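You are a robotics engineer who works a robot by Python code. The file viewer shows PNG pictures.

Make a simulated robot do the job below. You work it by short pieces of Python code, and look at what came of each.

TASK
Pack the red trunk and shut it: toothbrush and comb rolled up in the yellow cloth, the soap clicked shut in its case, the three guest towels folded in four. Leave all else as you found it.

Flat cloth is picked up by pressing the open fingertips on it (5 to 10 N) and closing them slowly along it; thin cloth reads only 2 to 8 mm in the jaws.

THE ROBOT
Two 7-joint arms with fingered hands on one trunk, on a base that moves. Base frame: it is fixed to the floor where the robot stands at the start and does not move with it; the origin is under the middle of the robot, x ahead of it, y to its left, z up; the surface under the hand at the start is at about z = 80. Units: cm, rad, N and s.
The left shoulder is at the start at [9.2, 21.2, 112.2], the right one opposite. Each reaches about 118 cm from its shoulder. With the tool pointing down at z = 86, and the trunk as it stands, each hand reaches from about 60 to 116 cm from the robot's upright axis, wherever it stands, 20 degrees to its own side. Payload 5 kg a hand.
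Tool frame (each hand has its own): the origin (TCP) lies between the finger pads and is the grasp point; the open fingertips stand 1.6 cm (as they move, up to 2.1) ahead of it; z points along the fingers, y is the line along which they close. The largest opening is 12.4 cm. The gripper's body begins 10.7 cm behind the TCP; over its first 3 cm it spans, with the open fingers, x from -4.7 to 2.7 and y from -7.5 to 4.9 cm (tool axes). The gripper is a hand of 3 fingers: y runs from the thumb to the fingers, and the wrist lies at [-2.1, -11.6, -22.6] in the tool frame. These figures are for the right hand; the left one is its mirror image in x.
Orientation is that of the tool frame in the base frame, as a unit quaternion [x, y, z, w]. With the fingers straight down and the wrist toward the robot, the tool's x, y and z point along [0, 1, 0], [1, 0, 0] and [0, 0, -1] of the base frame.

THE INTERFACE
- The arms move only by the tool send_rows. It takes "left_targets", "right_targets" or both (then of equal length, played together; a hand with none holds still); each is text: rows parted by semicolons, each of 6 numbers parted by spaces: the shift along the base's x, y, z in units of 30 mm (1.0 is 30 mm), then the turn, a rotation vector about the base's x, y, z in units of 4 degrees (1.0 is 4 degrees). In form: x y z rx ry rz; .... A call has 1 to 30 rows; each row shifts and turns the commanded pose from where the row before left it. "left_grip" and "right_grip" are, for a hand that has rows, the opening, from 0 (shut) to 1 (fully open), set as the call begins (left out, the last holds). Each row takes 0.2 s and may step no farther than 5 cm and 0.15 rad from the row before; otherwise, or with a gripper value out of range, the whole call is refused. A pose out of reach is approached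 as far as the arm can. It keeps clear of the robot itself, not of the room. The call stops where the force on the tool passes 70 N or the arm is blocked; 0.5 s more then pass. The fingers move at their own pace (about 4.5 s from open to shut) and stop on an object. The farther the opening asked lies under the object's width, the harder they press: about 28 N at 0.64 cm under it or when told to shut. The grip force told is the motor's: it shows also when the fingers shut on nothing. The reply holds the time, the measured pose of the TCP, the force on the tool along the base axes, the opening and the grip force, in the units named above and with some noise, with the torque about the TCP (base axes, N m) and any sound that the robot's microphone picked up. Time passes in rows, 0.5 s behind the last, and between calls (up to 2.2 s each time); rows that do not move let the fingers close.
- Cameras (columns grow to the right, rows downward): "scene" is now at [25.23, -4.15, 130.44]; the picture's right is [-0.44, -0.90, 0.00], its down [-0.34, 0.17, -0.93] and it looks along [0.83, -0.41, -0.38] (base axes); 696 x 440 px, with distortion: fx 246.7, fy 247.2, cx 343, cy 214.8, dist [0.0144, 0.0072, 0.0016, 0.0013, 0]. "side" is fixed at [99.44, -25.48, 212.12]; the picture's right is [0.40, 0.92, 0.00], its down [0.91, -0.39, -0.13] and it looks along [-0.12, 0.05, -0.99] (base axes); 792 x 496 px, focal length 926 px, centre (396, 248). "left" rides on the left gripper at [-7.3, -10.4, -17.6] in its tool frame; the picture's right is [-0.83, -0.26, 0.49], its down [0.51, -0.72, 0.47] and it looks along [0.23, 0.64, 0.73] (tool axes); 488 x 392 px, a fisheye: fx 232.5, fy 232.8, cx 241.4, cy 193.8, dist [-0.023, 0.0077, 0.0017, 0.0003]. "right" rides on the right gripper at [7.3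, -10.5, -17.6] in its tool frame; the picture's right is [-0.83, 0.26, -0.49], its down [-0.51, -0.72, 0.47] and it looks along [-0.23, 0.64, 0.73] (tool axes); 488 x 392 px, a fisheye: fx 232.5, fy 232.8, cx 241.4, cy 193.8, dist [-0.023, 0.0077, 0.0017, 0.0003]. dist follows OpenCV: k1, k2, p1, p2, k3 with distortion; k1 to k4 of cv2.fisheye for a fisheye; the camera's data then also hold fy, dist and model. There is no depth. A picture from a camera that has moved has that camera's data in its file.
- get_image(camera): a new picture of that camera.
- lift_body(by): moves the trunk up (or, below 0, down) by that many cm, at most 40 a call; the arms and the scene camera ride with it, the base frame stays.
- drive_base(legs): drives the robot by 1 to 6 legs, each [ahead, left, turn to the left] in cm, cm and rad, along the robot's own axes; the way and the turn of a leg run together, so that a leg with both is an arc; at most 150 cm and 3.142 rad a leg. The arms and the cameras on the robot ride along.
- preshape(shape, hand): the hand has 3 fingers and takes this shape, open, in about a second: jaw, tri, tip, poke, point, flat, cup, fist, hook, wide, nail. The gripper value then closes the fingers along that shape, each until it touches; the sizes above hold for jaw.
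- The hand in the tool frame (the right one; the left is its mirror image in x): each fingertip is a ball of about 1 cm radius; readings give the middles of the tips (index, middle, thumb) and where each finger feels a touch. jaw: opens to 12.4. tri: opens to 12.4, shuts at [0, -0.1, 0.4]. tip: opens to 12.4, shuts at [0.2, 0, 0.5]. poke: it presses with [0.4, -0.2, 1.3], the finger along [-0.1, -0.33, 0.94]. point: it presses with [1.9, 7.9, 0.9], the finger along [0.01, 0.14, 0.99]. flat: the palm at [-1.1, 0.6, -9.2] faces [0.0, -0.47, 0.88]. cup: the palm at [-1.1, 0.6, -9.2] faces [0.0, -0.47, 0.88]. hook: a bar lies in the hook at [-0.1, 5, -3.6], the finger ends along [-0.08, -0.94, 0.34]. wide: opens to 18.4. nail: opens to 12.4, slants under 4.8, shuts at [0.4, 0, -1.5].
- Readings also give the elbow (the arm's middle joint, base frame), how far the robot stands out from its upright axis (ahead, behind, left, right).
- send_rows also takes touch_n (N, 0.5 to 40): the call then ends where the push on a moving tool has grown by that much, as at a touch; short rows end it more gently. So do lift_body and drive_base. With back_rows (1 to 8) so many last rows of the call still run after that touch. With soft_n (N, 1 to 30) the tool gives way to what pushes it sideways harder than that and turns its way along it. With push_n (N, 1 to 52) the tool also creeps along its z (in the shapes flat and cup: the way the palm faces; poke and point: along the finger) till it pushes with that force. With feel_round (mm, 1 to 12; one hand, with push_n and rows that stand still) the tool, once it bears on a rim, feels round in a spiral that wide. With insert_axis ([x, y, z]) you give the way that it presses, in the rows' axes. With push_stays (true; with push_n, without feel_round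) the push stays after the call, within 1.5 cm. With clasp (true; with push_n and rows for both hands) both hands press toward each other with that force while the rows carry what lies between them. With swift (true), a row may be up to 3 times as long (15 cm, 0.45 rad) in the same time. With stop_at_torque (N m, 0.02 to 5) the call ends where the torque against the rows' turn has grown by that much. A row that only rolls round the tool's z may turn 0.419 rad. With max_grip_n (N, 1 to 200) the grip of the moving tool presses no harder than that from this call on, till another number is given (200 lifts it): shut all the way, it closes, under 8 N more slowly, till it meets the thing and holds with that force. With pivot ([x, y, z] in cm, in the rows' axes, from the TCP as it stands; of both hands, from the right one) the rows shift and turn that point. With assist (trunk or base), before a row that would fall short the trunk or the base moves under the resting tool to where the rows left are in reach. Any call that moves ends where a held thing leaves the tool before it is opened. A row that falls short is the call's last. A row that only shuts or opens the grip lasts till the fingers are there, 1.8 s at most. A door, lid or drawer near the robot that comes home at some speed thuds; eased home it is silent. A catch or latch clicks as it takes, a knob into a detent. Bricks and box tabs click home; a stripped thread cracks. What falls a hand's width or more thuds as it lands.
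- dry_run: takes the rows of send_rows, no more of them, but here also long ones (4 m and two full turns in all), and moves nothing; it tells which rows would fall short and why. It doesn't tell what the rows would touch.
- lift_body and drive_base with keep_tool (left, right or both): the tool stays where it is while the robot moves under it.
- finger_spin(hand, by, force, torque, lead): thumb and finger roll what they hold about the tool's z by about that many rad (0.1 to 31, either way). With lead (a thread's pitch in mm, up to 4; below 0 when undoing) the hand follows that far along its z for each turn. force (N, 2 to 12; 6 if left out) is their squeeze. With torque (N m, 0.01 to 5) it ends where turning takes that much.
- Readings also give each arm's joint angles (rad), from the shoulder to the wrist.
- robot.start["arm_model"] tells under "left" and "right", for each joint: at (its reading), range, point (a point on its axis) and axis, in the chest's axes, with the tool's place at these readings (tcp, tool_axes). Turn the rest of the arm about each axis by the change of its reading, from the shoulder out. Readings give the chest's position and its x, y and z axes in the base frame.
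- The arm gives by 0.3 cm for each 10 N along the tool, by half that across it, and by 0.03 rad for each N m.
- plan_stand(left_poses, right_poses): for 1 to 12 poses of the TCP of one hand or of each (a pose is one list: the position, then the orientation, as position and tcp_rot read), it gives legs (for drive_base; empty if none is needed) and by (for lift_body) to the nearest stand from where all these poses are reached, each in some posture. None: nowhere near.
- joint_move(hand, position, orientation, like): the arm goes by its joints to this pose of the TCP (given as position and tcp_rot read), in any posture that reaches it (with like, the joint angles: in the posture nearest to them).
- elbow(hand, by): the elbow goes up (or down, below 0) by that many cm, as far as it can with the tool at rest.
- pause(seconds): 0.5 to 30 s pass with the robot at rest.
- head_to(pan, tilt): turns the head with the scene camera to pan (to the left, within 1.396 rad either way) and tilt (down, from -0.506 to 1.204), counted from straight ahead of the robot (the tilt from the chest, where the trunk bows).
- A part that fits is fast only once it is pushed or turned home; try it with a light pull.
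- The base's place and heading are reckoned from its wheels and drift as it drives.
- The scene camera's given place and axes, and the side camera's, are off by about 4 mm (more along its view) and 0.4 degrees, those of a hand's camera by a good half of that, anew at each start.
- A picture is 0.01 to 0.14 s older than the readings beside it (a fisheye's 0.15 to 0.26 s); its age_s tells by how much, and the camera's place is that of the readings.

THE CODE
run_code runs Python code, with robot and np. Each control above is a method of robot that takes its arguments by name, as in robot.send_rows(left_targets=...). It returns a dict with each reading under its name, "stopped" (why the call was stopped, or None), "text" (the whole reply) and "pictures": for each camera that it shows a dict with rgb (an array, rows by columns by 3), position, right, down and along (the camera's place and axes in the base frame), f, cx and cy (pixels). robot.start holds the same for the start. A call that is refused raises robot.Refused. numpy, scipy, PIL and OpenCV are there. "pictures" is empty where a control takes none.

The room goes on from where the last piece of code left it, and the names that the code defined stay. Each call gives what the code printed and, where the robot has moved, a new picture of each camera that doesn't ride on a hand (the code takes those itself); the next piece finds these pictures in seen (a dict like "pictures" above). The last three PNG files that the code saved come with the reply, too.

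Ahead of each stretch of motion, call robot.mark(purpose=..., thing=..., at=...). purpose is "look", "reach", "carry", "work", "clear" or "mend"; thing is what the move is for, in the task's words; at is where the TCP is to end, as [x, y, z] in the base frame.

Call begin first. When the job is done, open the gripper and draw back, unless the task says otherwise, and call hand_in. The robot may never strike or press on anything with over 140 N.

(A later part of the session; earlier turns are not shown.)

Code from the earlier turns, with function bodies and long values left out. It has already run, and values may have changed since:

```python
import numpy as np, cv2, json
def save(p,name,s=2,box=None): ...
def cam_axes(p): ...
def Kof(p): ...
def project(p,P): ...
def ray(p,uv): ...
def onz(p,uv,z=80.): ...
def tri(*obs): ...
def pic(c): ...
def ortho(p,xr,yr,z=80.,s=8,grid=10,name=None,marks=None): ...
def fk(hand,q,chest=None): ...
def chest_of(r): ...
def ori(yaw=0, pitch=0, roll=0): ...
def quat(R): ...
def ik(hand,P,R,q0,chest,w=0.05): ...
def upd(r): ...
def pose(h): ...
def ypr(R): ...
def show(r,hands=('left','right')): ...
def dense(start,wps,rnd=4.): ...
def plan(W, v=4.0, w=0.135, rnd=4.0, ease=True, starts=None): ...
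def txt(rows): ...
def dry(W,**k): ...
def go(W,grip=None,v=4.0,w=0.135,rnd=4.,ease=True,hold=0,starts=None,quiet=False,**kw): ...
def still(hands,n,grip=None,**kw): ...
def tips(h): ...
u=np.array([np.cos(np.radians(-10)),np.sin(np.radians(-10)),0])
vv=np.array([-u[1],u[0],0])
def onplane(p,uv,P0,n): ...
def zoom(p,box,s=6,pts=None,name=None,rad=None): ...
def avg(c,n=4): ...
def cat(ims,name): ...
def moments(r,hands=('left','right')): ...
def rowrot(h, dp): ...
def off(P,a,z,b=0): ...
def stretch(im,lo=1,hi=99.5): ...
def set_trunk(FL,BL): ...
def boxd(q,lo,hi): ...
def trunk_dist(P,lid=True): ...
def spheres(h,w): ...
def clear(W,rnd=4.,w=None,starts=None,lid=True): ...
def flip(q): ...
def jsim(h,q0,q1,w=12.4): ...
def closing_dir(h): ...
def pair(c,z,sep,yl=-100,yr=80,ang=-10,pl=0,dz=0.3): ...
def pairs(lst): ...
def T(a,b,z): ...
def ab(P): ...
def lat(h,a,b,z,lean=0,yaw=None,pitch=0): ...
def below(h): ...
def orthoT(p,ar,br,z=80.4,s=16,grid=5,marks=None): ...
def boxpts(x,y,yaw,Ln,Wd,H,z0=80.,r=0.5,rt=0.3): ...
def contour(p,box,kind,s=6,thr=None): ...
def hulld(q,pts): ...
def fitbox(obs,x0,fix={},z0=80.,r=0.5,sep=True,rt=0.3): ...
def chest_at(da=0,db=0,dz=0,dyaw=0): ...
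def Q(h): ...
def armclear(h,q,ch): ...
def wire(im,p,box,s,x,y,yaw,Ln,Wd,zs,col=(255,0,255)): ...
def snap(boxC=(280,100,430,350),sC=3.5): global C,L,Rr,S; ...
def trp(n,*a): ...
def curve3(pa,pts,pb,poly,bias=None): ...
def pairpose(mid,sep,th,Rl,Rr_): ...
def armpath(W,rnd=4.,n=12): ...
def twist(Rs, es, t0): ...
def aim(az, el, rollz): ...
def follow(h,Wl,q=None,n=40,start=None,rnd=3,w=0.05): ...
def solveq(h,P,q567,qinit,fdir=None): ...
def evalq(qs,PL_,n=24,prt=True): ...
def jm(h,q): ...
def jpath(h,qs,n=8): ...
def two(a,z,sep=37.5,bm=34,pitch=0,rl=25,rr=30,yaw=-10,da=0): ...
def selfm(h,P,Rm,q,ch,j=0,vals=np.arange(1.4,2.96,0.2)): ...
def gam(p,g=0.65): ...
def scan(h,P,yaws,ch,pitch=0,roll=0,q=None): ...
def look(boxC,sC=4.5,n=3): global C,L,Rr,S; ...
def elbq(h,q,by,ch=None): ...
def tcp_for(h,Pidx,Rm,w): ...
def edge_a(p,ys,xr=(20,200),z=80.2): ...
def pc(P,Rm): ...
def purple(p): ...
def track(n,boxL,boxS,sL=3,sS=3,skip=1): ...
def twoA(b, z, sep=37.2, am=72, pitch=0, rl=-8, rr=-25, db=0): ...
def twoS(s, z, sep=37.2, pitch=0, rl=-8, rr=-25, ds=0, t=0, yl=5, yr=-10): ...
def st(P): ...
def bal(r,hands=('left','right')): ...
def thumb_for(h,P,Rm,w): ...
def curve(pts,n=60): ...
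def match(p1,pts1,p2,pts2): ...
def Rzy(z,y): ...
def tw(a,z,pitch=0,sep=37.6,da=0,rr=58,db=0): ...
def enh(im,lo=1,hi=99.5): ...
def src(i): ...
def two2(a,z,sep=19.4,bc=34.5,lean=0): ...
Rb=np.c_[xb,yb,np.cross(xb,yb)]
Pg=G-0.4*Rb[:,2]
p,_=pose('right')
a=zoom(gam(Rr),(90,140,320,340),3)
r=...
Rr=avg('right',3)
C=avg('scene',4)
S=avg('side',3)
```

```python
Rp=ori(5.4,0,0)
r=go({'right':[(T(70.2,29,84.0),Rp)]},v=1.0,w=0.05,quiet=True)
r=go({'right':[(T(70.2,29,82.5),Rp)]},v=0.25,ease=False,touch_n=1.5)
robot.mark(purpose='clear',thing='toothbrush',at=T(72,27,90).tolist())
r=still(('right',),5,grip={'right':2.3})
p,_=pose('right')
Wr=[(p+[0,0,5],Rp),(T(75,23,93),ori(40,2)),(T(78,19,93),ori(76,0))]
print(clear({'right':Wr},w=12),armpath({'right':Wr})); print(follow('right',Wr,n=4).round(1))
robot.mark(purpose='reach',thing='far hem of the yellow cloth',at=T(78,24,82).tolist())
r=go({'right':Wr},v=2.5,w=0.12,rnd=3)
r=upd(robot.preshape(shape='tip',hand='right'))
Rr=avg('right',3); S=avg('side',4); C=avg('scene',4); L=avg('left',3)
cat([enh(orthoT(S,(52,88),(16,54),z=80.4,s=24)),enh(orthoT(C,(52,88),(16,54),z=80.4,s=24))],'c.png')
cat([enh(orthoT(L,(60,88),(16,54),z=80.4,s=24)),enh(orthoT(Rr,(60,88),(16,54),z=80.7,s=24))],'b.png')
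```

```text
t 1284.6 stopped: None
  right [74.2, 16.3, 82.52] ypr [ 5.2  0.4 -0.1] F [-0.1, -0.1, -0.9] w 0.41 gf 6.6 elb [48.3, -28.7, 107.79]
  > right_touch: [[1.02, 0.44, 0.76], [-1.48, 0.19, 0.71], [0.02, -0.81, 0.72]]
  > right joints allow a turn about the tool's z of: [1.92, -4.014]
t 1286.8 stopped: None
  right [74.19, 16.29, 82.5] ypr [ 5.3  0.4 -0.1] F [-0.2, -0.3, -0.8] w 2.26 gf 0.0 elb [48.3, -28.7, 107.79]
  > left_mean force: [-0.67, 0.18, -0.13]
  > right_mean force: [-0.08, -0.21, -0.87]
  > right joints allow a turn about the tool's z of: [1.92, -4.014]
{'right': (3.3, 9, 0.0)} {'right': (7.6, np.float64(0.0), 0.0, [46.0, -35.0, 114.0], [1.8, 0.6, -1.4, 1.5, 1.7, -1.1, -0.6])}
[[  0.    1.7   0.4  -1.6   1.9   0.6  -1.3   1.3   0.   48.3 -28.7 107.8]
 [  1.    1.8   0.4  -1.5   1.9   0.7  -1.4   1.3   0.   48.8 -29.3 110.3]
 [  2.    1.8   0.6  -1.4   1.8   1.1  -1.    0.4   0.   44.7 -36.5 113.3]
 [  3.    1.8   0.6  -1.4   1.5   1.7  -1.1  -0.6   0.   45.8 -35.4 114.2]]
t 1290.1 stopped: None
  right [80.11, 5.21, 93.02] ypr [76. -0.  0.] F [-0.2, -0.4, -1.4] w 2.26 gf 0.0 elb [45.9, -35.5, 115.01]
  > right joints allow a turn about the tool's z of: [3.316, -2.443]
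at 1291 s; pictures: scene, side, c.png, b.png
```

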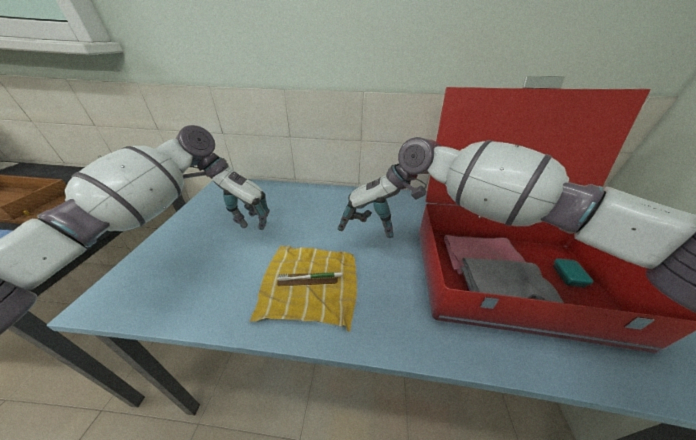

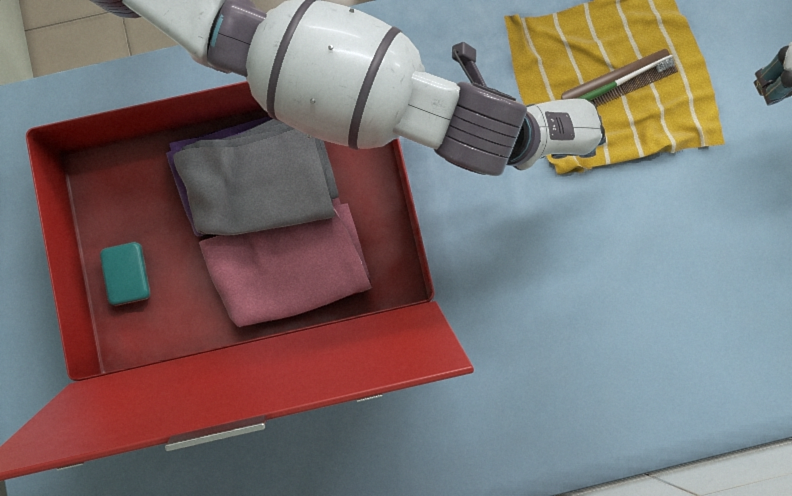

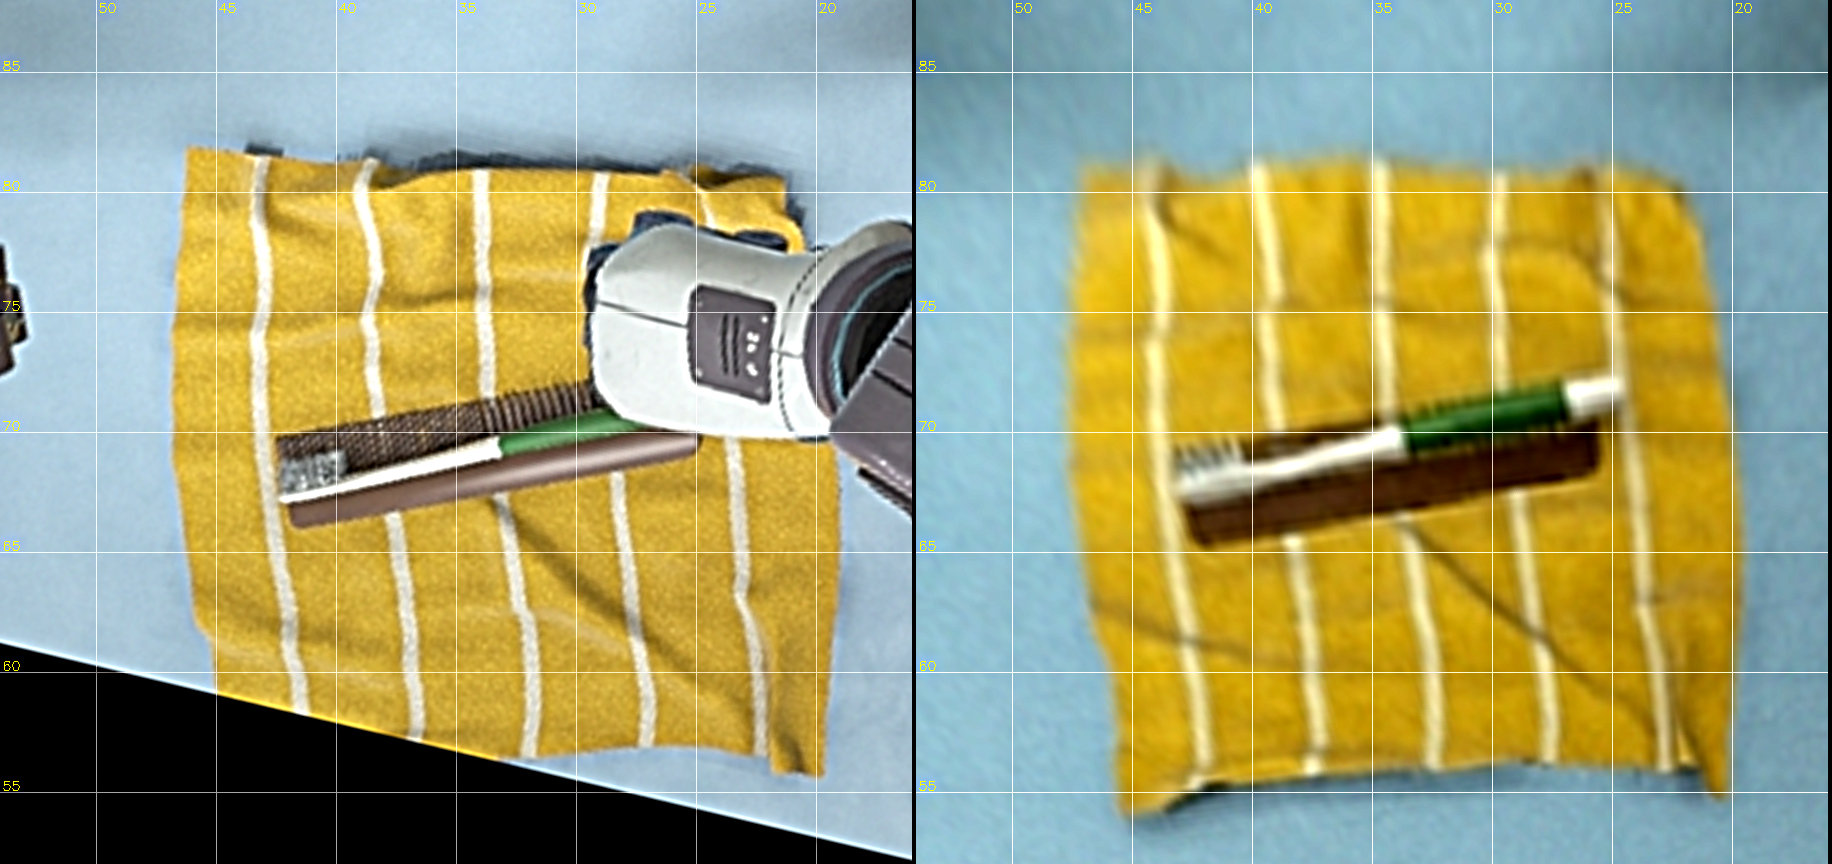

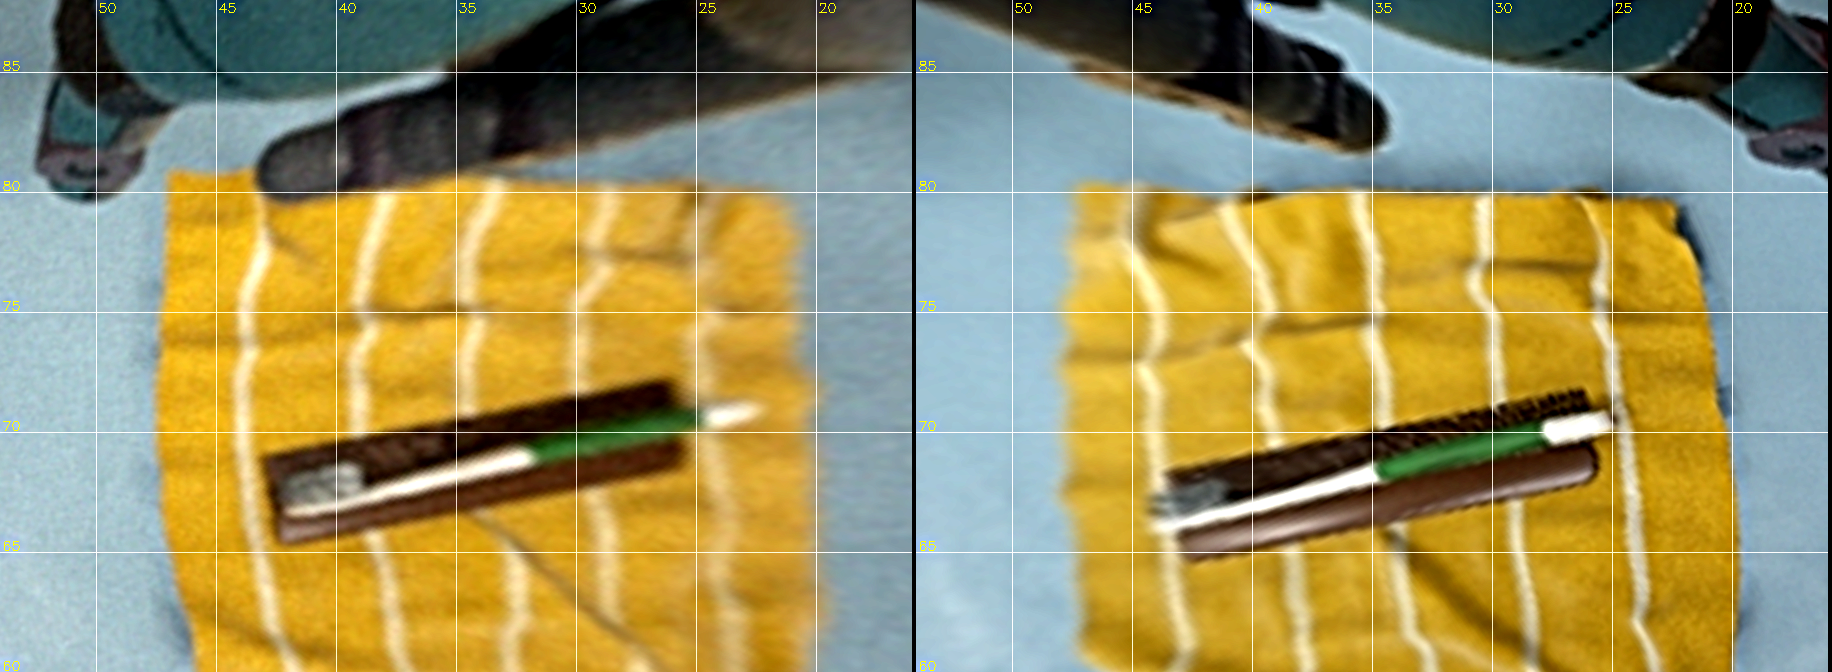

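```python
print(lat('left',0,0,0,50)[1][:,2]@u, lat('right',0,0,0,50)[1][:,2]@u)
W={'left':[lat('left',78.7,46,86.5,-8),lat('left',78.7,44.0,83.4,-8)],'right':[lat('right',77.9,23.5,86.5,-8),lat('right',77.8,25.0,83.4,-8)]}
print(clear(W,w=6),armpath(W))
robot.mark(purpose='reach',thing='far hem of the yellow cloth',at=T(77.8,25,82).tolist())
r=go(W,grip={'left':2.9,'right':2.9},v=0.65,w=0.05,rnd=1.5,hold=1)
M0={h:np.array(r[h+'_moment']) for h in ('left','right')}; F0={h:np.array(r[h+'_wrist_force']) for h in ('left','right')}
Rr=avg('right',2); L=avg('left',2); C=avg('scene',3)
tl=tips('left'); tr=tips('right'); print([(ab(x),x[2].round(1)) for x in tl],[(ab(x),x[2].round(1)) for x in tr])
cat([orthoT(L,(66,86),(33,53),z=80.4,s=36,marks=[ab(tl[0]),ab(tl[2])]),orthoT(Rr,(66,86),(15,35),z=80.7,s=36,marks=[ab(tr[0]),ab(tr[2])])],'b.png')
arcL=[(77.6,43,85.2,0),(74.3,43,88.6,12),(69.5,43,89.8,26),(65,43,87.8,38),(62.6,43,84.3,47),(62.2,43,82.2,50)]
arcR=[(77.3,25.9,84.0,0),(75,25.9,86.0,12),(72,25.9,86.9,26),(69,25.9,85.7,38),(67.2,25.9,83.5,47),(66.8,25.9,82.2,50)]
Wa={'left':[lat('left',*p) for p in arcL],'right':[lat('right',*p) for p in arcR]}
print(clear(Wa,w=0,rnd=1.5),armpath(Wa)); dry(Wa,v=1.5,rnd=1.5); print(follow('left',Wa['left'],n=4).round(1)); print(follow('right',Wa['right'],n=4).round(1))
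```

```text
0.7660444431189781 0.7660444431189779
{'left': (4.3, 9, 2.0), 'right': (4.6, 9, 2.0)} {'left': (17.2, np.float64(2.0), 0.0, [52.0, 58.0, 104.0], [1.5, 0.7, -0.9, 1.2, 1.7, -1.5, -1.2]), 'right': (7.6, np.float64(2.0), 0.0, [49.0, -28.0, 110.0], [1.8, 0.4, -1.4, 1.3, 1.8, -1.1, -0.8])}
t 1295.5 stopped: None
  left [85.2, 29.64, 83.34] ypr [-99.7   0.1  -7.8] F [-1.1, 0.6, 0.1] w 2.67 gf 0.0 elb [51.91, 58.51, 103.9]
  right [80.91, 11.11, 83.68] ypr [79.9 -0.3  8. ] F [-0.1, -0.8, -1.0] w 2.99 gf 0.1 elb [49.32, -28.29, 109.91]
  > left joints allow a turn about the tool's z of: [1.745, -4.014]
  > right joints allow a turn about the tool's z of: [3.665, -2.094]
[(array([78.5, 41.6]), np.float64(82.8)), (array([80.7, 44.6]), np.float64(88.8)), (array([78.7, 46.5]), np.float64(82.9))] [(array([77.4, 27.3]), np.float64(83.2)), (array([79.8, 24.6]), np.float64(89.1)), (array([77.8, 22.5]), np.float64(83.4))]
{'left': (2.4, 9, 6.0), 'right': (2.7, 9, 6.0)} {'left': (11.4, np.float64(6.0), 0.0, [28.0, 79.0, 108.0], [0.8, 1.3, -0.8, 2.2, 1.1, -0.4, -1.1]), 'right': (6.3, np.float64(5.5), 0.0, [39.0, -37.0, 101.0], [1.5, 0.6, -1.5, 2.1, 0.2, -0.9, -0.0])}
17 rows: every row is in reach
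left fingertips at the last pose, as now bent (base frame): [[68.6, 29.2, 81.7], [65.3, 32.7, 86.9], [69.4, 34.0, 82.0]]
right fingertips at the last pose, as now bent (base frame): [[70.9, 16.3, 82.0], [66.8, 14.1, 87.1], [70.1, 11.4, 82.3]]
[[  0.    1.5   0.7  -0.9   1.2   1.7  -1.5  -1.2   0.   51.9  58.5 103.9]
 [  2.    1.4   0.9  -0.8   1.7   1.6  -1.3  -1.1   0.   44.8  67.5 104.2]
 [  4.    1.1   1.2  -0.8   2.1   1.4  -0.7  -1.1   0.   32.2  77.5 108.4]
 [  6.    0.8   1.3  -0.8   2.2   1.1  -0.4  -1.1   0.   27.6  79.1 108.1]]
[[  0.    1.8   0.4  -1.5   1.3   1.8  -1.1  -0.8   0.   49.3 -28.3 109.9]
 [  2.    1.8   0.5  -1.5   1.7   1.4  -0.9  -0.5   0.   46.5 -33.4 110.8]
 [  4.    1.6   0.6  -1.4   2.    0.6  -0.9  -0.2   0.   41.4 -36.6 104.8]
 [  6.    1.4   0.6  -1.4   2.1   0.2  -0.9  -0.1   0.   37.6 -36.4  98.8]]
at 1296 s; pictures: scene, side, b.png
```

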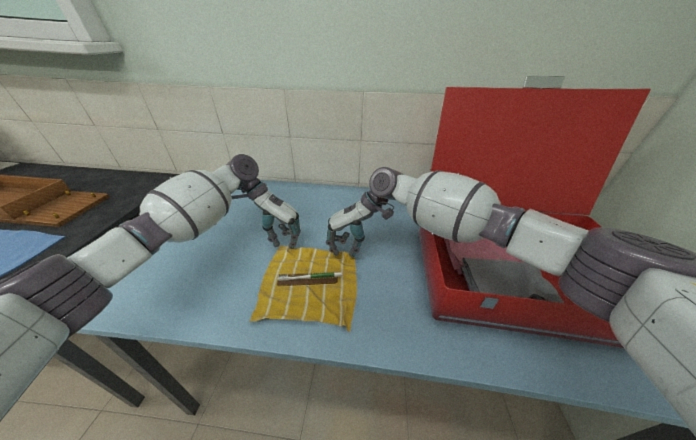

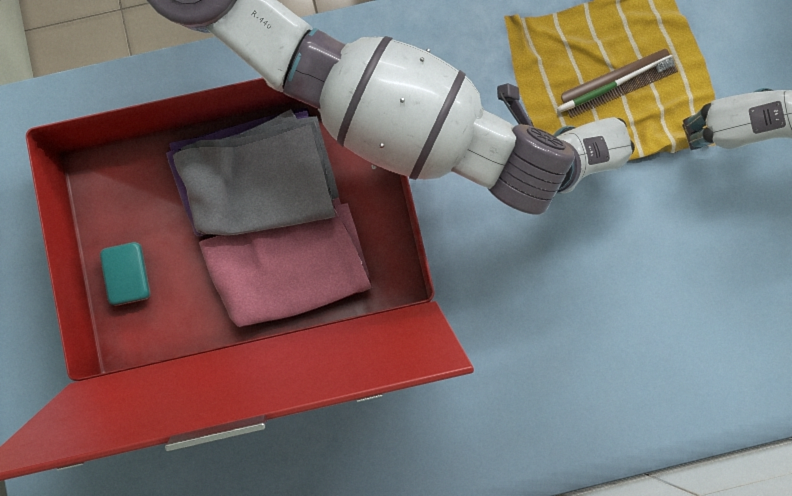

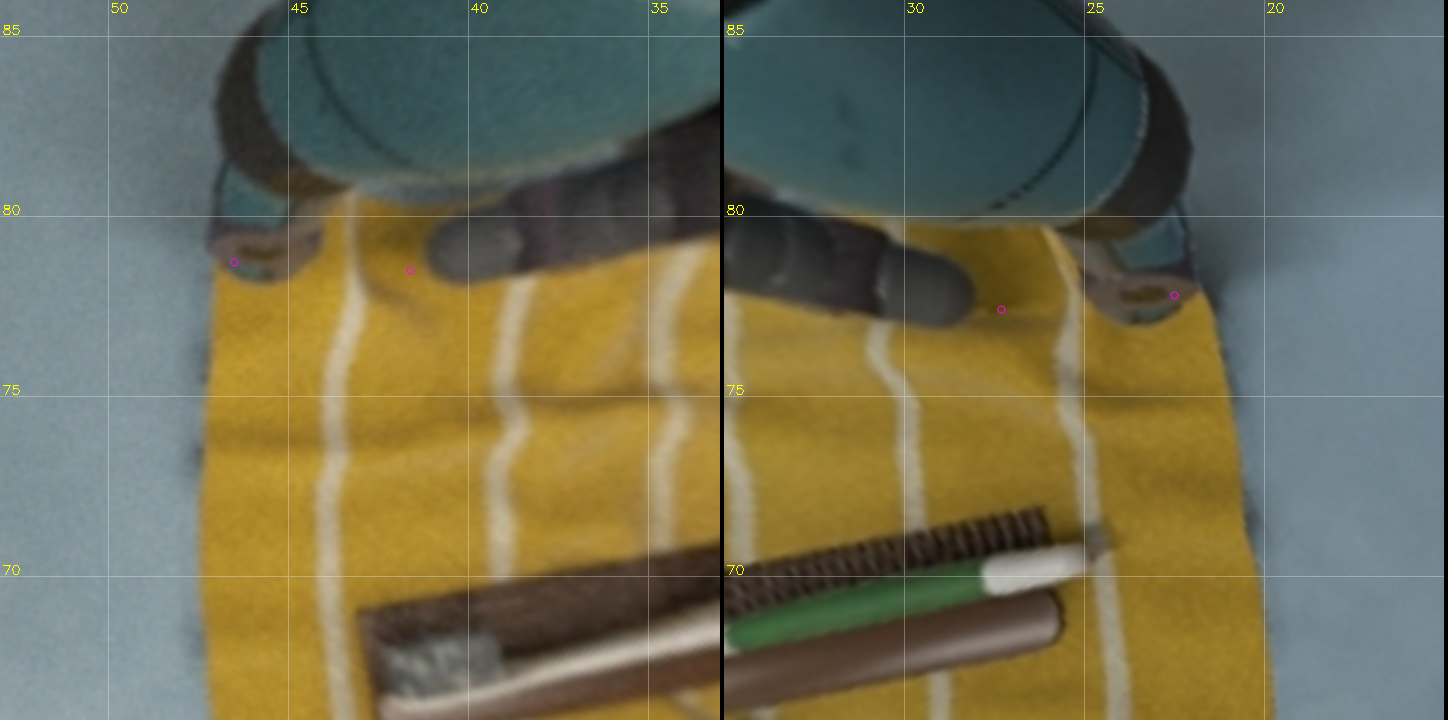

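```python
W={'left':[lat('left',78.7,43.7,81.85,-8,pitch=0.4)],'right':[lat('right',77.9,25.3,81.8,-8,pitch=1.0)]}
r=go(W,v=0.8,quiet=True)
r=still(('left','right'),6,push_n=8); bal(r)
rl=np.zeros((12,6)); rr=np.zeros((12,6)); rr[:5,:3]=vv*1.0/5/3; rl[:5,:3]=-vv*1.0/5/3
r=show(robot.send_rows(left_targets=txt(rl),right_targets=txt(rr),left_grip=0,right_grip=0,push_n=8,max_grip_n=7.5))
r=still(('left','right'),3,grip={'left':0,'right':0},max_grip_n=18)
print(ab(pose('left')[0]),ab(pose('right')[0]))
robot.mark(purpose='work',thing='yellow cloth, first turn over toothbrush and comb',at=T(66.8,26,82.5).tolist())
W={'left':[lat('left',77.7,42.9,85.0,0)],'right':[lat('right',77.3,26.0,83.9,0)]}
r=go(W,v=1.0,hold=1)
L=avg('left',2); Rr=avg('right',2); C=avg('scene',3)
cat([zoom(gam(L),(140,130,380,350),3.2),zoom(gam(Rr),(110,130,350,350),3.2)],'b.png')
zoom(gam(C),(255,220,375,300),9,name='a.png')
```

```text
t 1298.4 stopped: None
  left [84.89, 29.38, 81.17] ypr [-100.2    0.    -8.1] F [-1.1, 1.3, 3.1] w 2.58 gf 4.7 elb [51.82, 58.0, 102.9]
  right [81.12, 11.41, 81.95] ypr [80.1  0.7  8. ] F [0.9, -1.2, 8.8] w 2.9 gf 0.1 elb [49.21, -27.71, 108.62]
  > left_mean force: [-0.66, 0.76, 5.15]
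  > right_mean force: [0.92, -1.22, 6.64]
  > left joints allow a turn about the tool's z of: [1.745, -4.014]
  > right joints allow a turn about the tool's z of: [3.665, -2.094]
  load at tool y: {'left': 0.2, 'right': -3.2}
t 1301.4 stopped: None
  left [84.71, 28.48, 81.18] ypr [-100.2    0.2   -7.9] F [0.1, 0.8, 7.1] w 1.42 gf 7.9 elb [51.79, 57.6, 102.69]
  right [81.15, 12.47, 82.04] ypr [80.1  1.2  8. ] F [-1.3, -1.0, 8.4] w 0.0 gf 7.1 elb [49.49, -27.1, 108.4]
  > left_mean force: [-0.75, 1.37, 7.99]
  > right_mean force: [-0.33, -1.33, 8.43]
  > left joints allow a turn about the tool's z of: [1.745, -4.014]
  > right joints allow a turn about the tool's z of: [3.665, -2.094]
t 1302.5 stopped: None
  left [84.7, 28.47, 81.23] ypr [-100.2    0.2   -7.9] F [-1.7, 0.7, 9.2] w 0.9 gf 18.0 elb [51.81, 57.69, 102.69]
  right [81.14, 12.45, 81.97] ypr [80.1  1.2  8. ] F [0.6, -1.5, 6.0] w 0.0 gf 18.2 elb [49.38, -27.09, 108.31]
  > left_mean force: [-0.91, 1.1, 8.39]
  > right_mean force: [-0.31, -1.88, 7.15]
  > left joints allow a turn about the tool's z of: [1.745, -4.014]
  > right joints allow a turn about the tool's z of: [3.665, -2.094]
[78.5 42.7] [77.7 26.4]
t 1304.4 stopped: None
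  left [84.05, 28.69, 84.44] ypr [-100.     0.2   -0.2] F [-0.9, -0.2, 0.4] w 0.75 gf 7.9 elb [49.7, 61.3, 103.09]
  right [80.71, 12.17, 83.71] ypr [80.2 -0.1  0.1] F [0.0, -0.1, -1.0] w 0.0 gf 18.2 elb [48.5, -29.72, 109.9]
  > left joints allow a turn about the tool's z of: [2.094, -3.84]
  > right joints allow a turn about the tool's z of: [3.491, -2.269]
at 1304 s; pictures: scene, side, b.png, a.png
```

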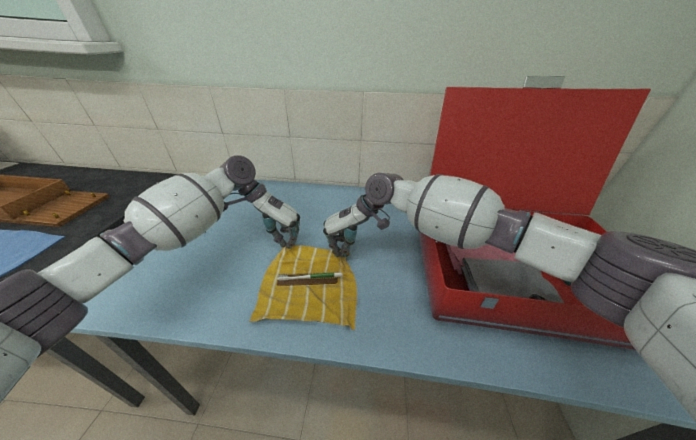

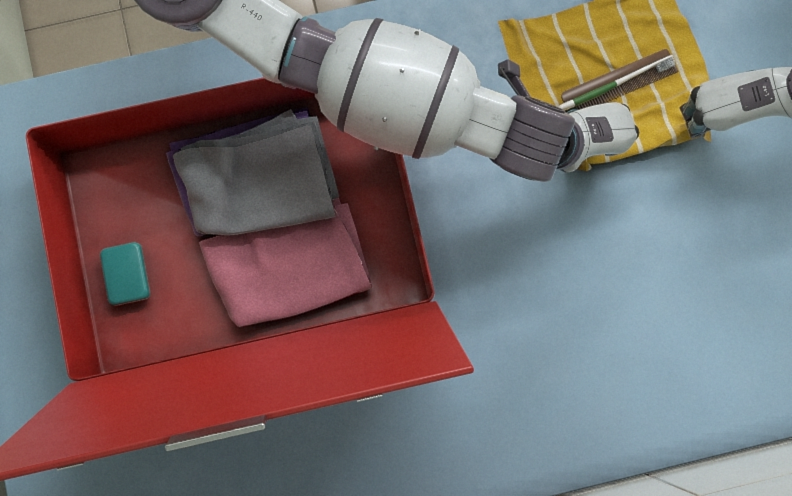

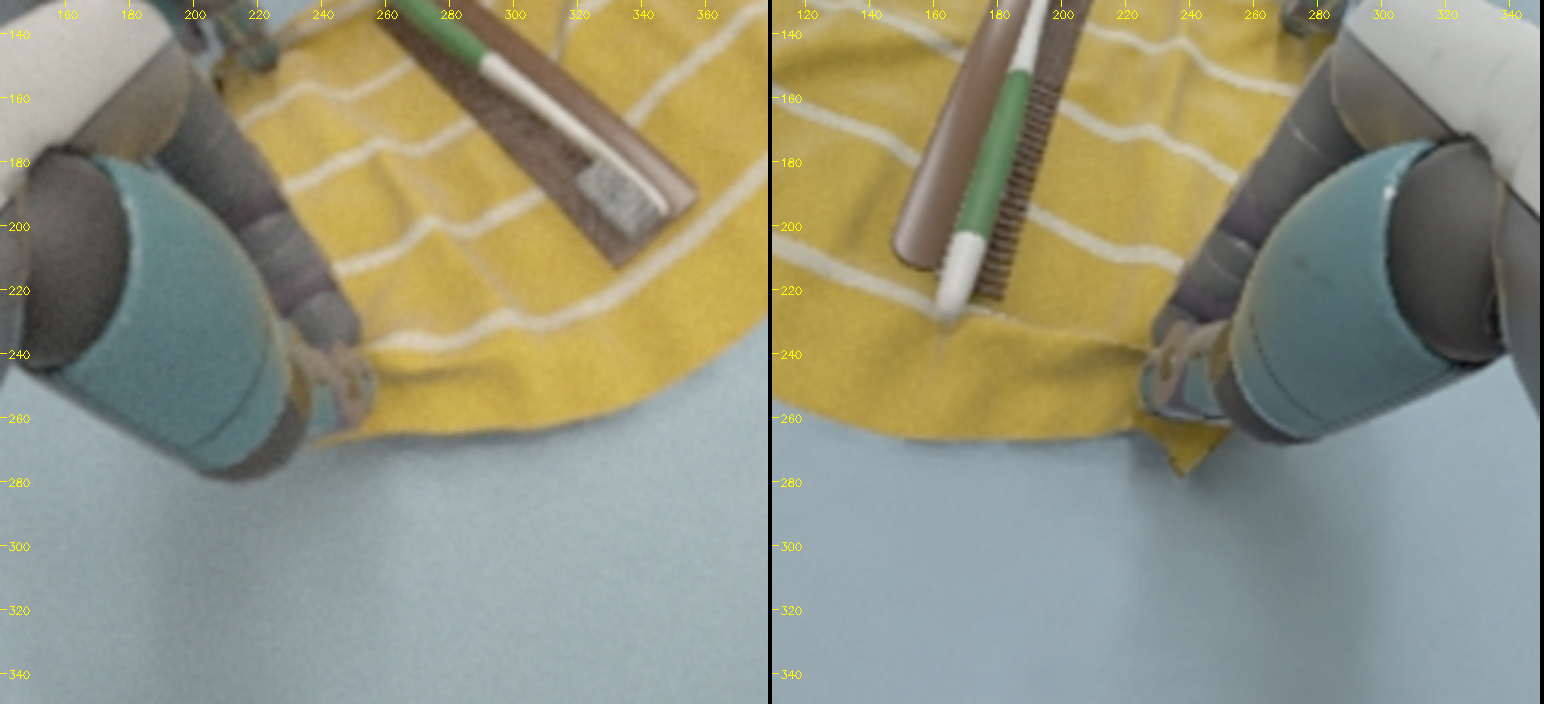

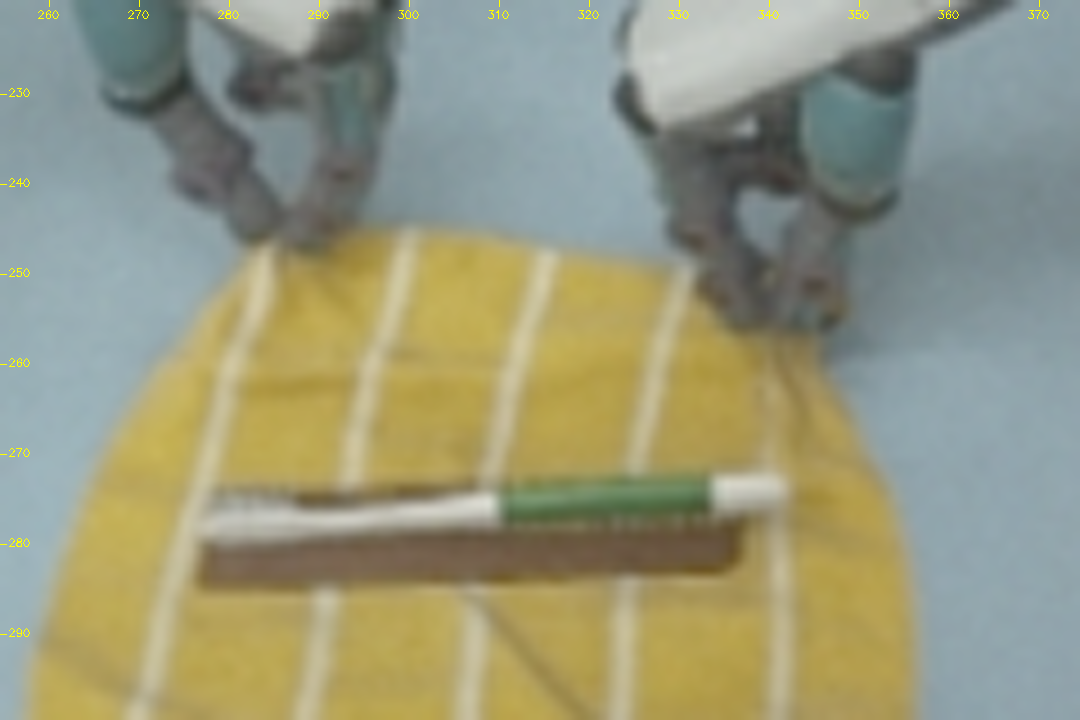

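```python
arcL=[(74.3,43,88.4,12),(69.5,43,89.6,26),(65.2,43,87.7,38)]
arcR=[(75,25.9,85.9,12),(72,25.9,86.8,26),(69.2,25.9,85.7,38)]
Wa={'left':[lat('left',*p) for p in arcL],'right':[lat('right',*p) for p in arcR]}
r=go(Wa,v=1.3,w=0.08,rnd=1.5,hold=1)
L=avg('left',2); Rr=avg('right',2); C=avg('scene',3); S=avg('side',3)
cat([zoom(gam(L),(140,130,400,370),3.2),zoom(gam(Rr),(90,130,350,370),3.2)],'b.png')
cat([zoom(gam(C),(245,235,365,330),7),enh(orthoT(S,(56,82),(16,52),z=82,s=24))],'a.png')
```

```text
t 1307.4 stopped: None
  left [71.62, 31.06, 87.69] ypr [-99.9   0.1  38. ] F [-0.7, 0.1, -0.1] w 0.78 gf 8.2 elb [31.91, 77.4, 107.81]
  right [72.63, 13.5, 86.08] ypr [ 80.    0.4 -37.9] F [0.2, 2.1, -0.4] w 0.0 gf 18.3 elb [42.49, -37.12, 108.1]
  > left joints allow a turn about the tool's z of: [3.491, -4.014]
  > right joints allow a turn about the tool's z of: [3.316, -4.014]
at 1308 s; pictures: scene, side, b.png, a.png
```

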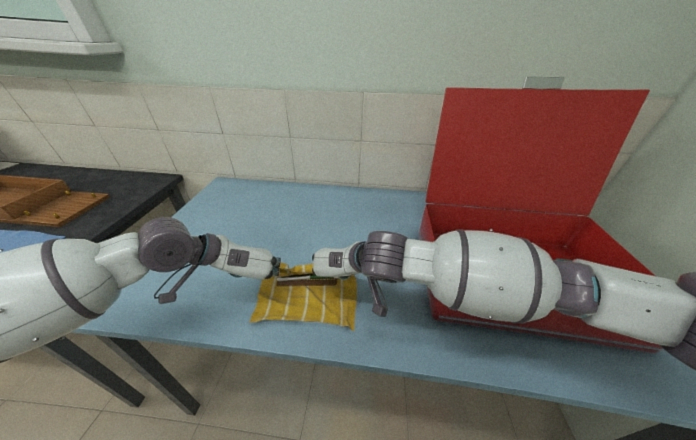

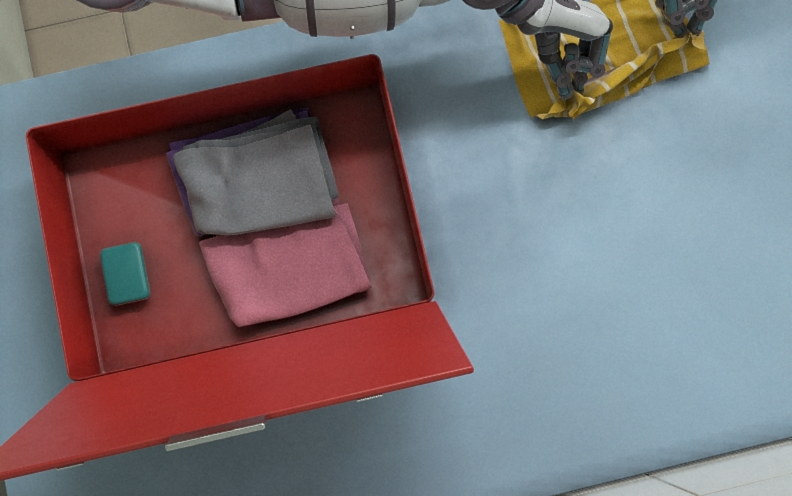

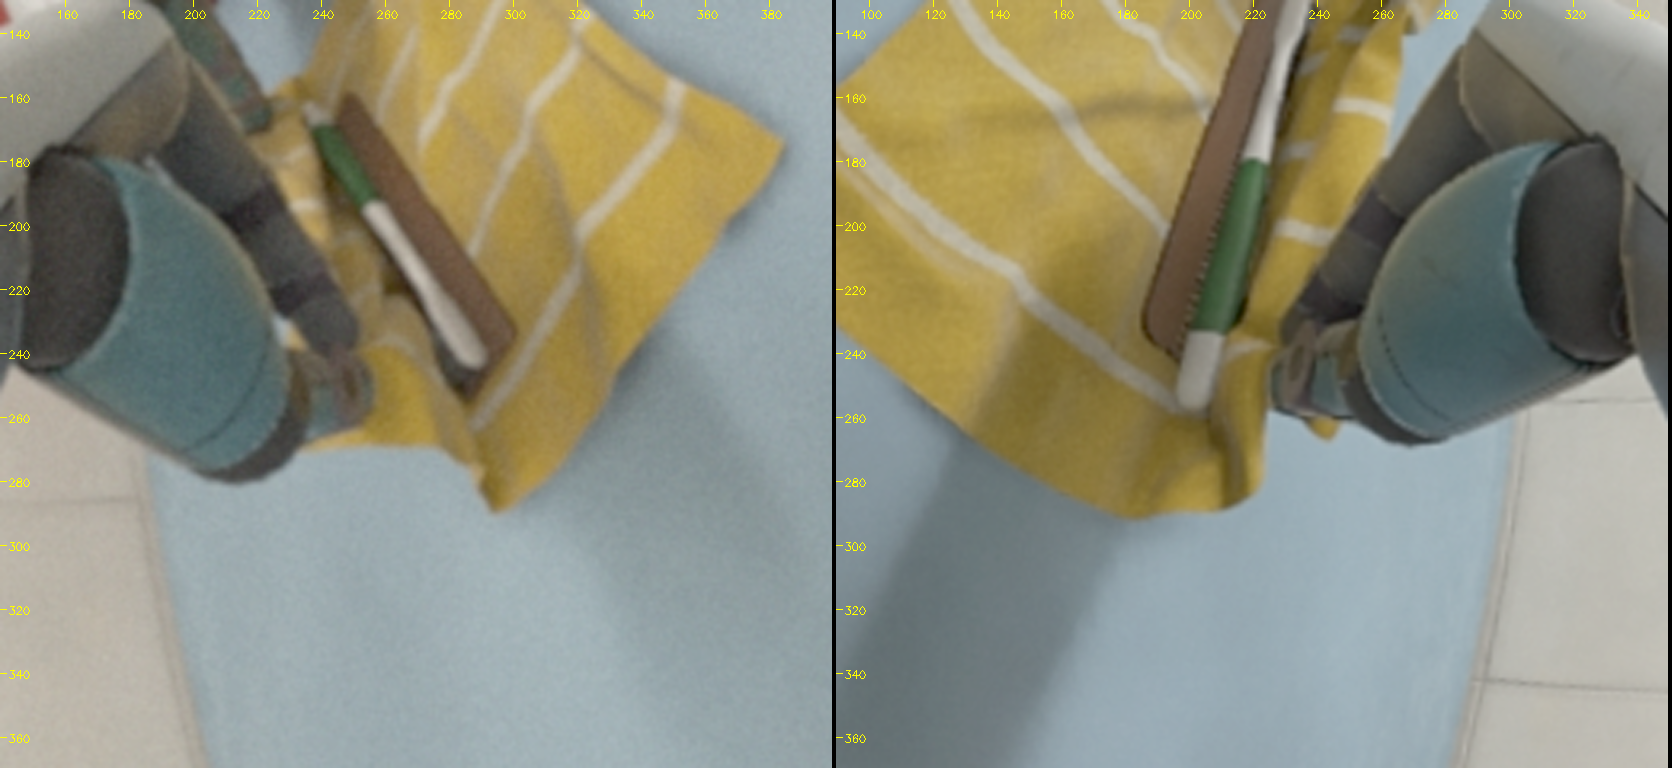

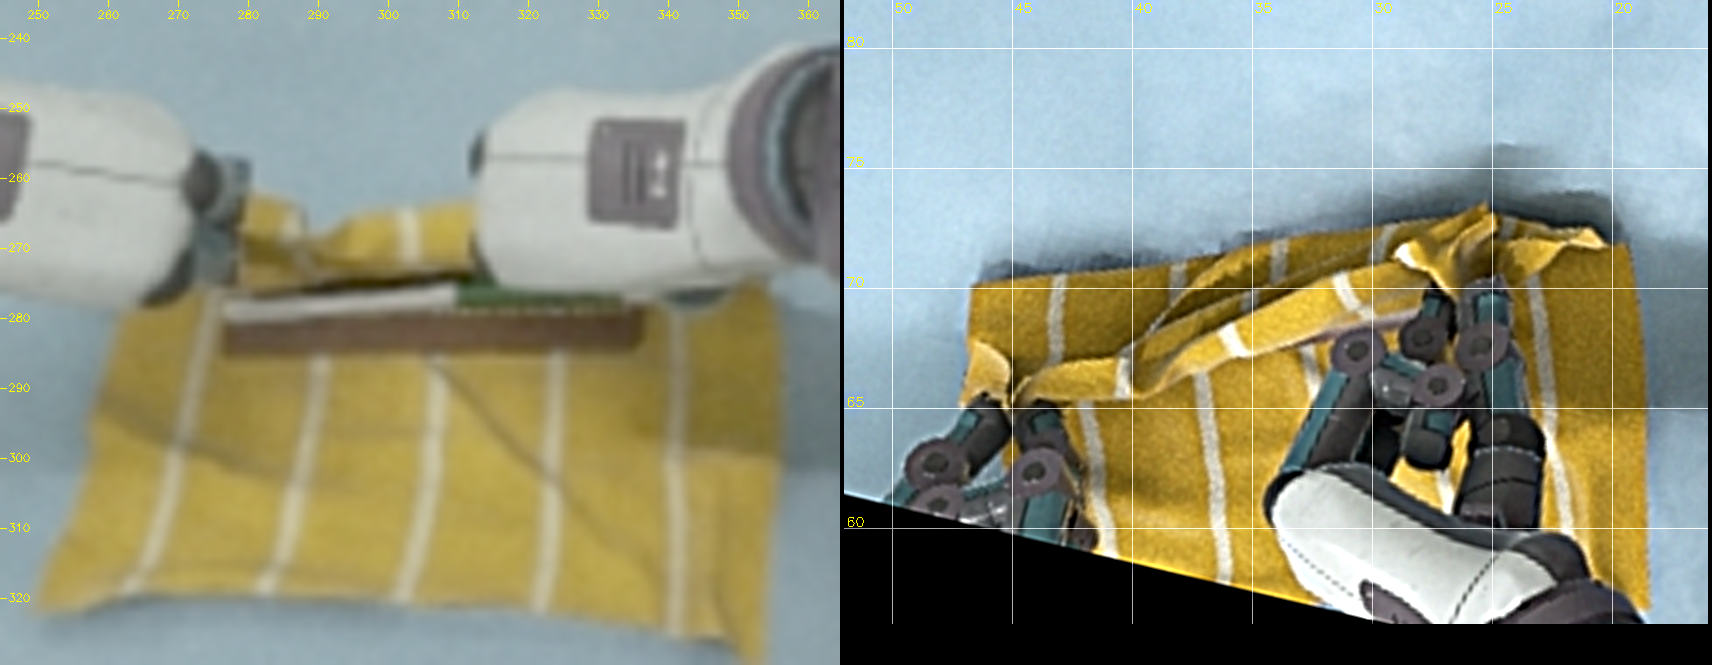

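```python
arcL=[(62.9,43,84.5,47),(62.5,43,82.0,52)]
arcR=[(67.0,25.9,83.6,47),(66.5,25.9,81.9,52)]
Wa={'left':[lat('left',*p) for p in arcL],'right':[lat('right',*p) for p in arcR]}
print(clear(Wa,w=3),armpath(Wa))
r=go(Wa,v=0.8,w=0.07,rnd=1.0,touch_n=6)
L=avg('left',2); Rr=avg('right',2); C=avg('scene',3); S=avg('side',3)
cat([zoom(gam(L),(140,130,400,370),3.2),zoom(gam(Rr),(90,130,350,370),3.2)],'b.png')
cat([zoom(gam(C),(245,235,365,330),7),enh(orthoT(S,(56,82),(16,52),z=82,s=24))],'a.png')
```

```text
{'left': (2.1, 9, 2.0), 'right': (2.3, 9, 2.0)} {'left': (10.7, np.float64(2.0), 0.0, [27.0, 79.0, 107.0], [0.8, 1.3, -0.7, 2.2, 1.0, -0.3, -1.1]), 'right': (6.5, np.float64(1.6), 0.0, [39.0, -37.0, 101.0], [1.5, 0.6, -1.5, 2.1, 0.1, -0.9, -0.0])}
t 1311.5 stopped: stopped in row 10 (right hand): the force on the tool changed by as much as was asked; the commanded pose now lies on the row's line, as far along as the tool got
  left [69.0, 31.52, 82.01] ypr [-100.1   -0.3   52. ] F [-1.1, 0.0, 0.1] w 0.78 gf 8.0 elb [27.29, 79.01, 107.51]
  right [69.95, 13.96, 82.09] ypr [ 79.8  -0.  -51.8] F [0.5, 2.8, 0.0] w 0.0 gf 17.0 elb [38.8, -36.7, 101.1]
  > left joints allow a turn about the tool's z of: [3.665, -1.571]
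  > right joints allow a turn about the tool's z of: [4.189, -4.014]
  > stopped in row 10 (right hand): the force on the tool changed by as much as was asked; the commanded pose now lies on the row's line, as far along as the tool got
at 1312 s; pictures: scene, side, b.png, a.png
```

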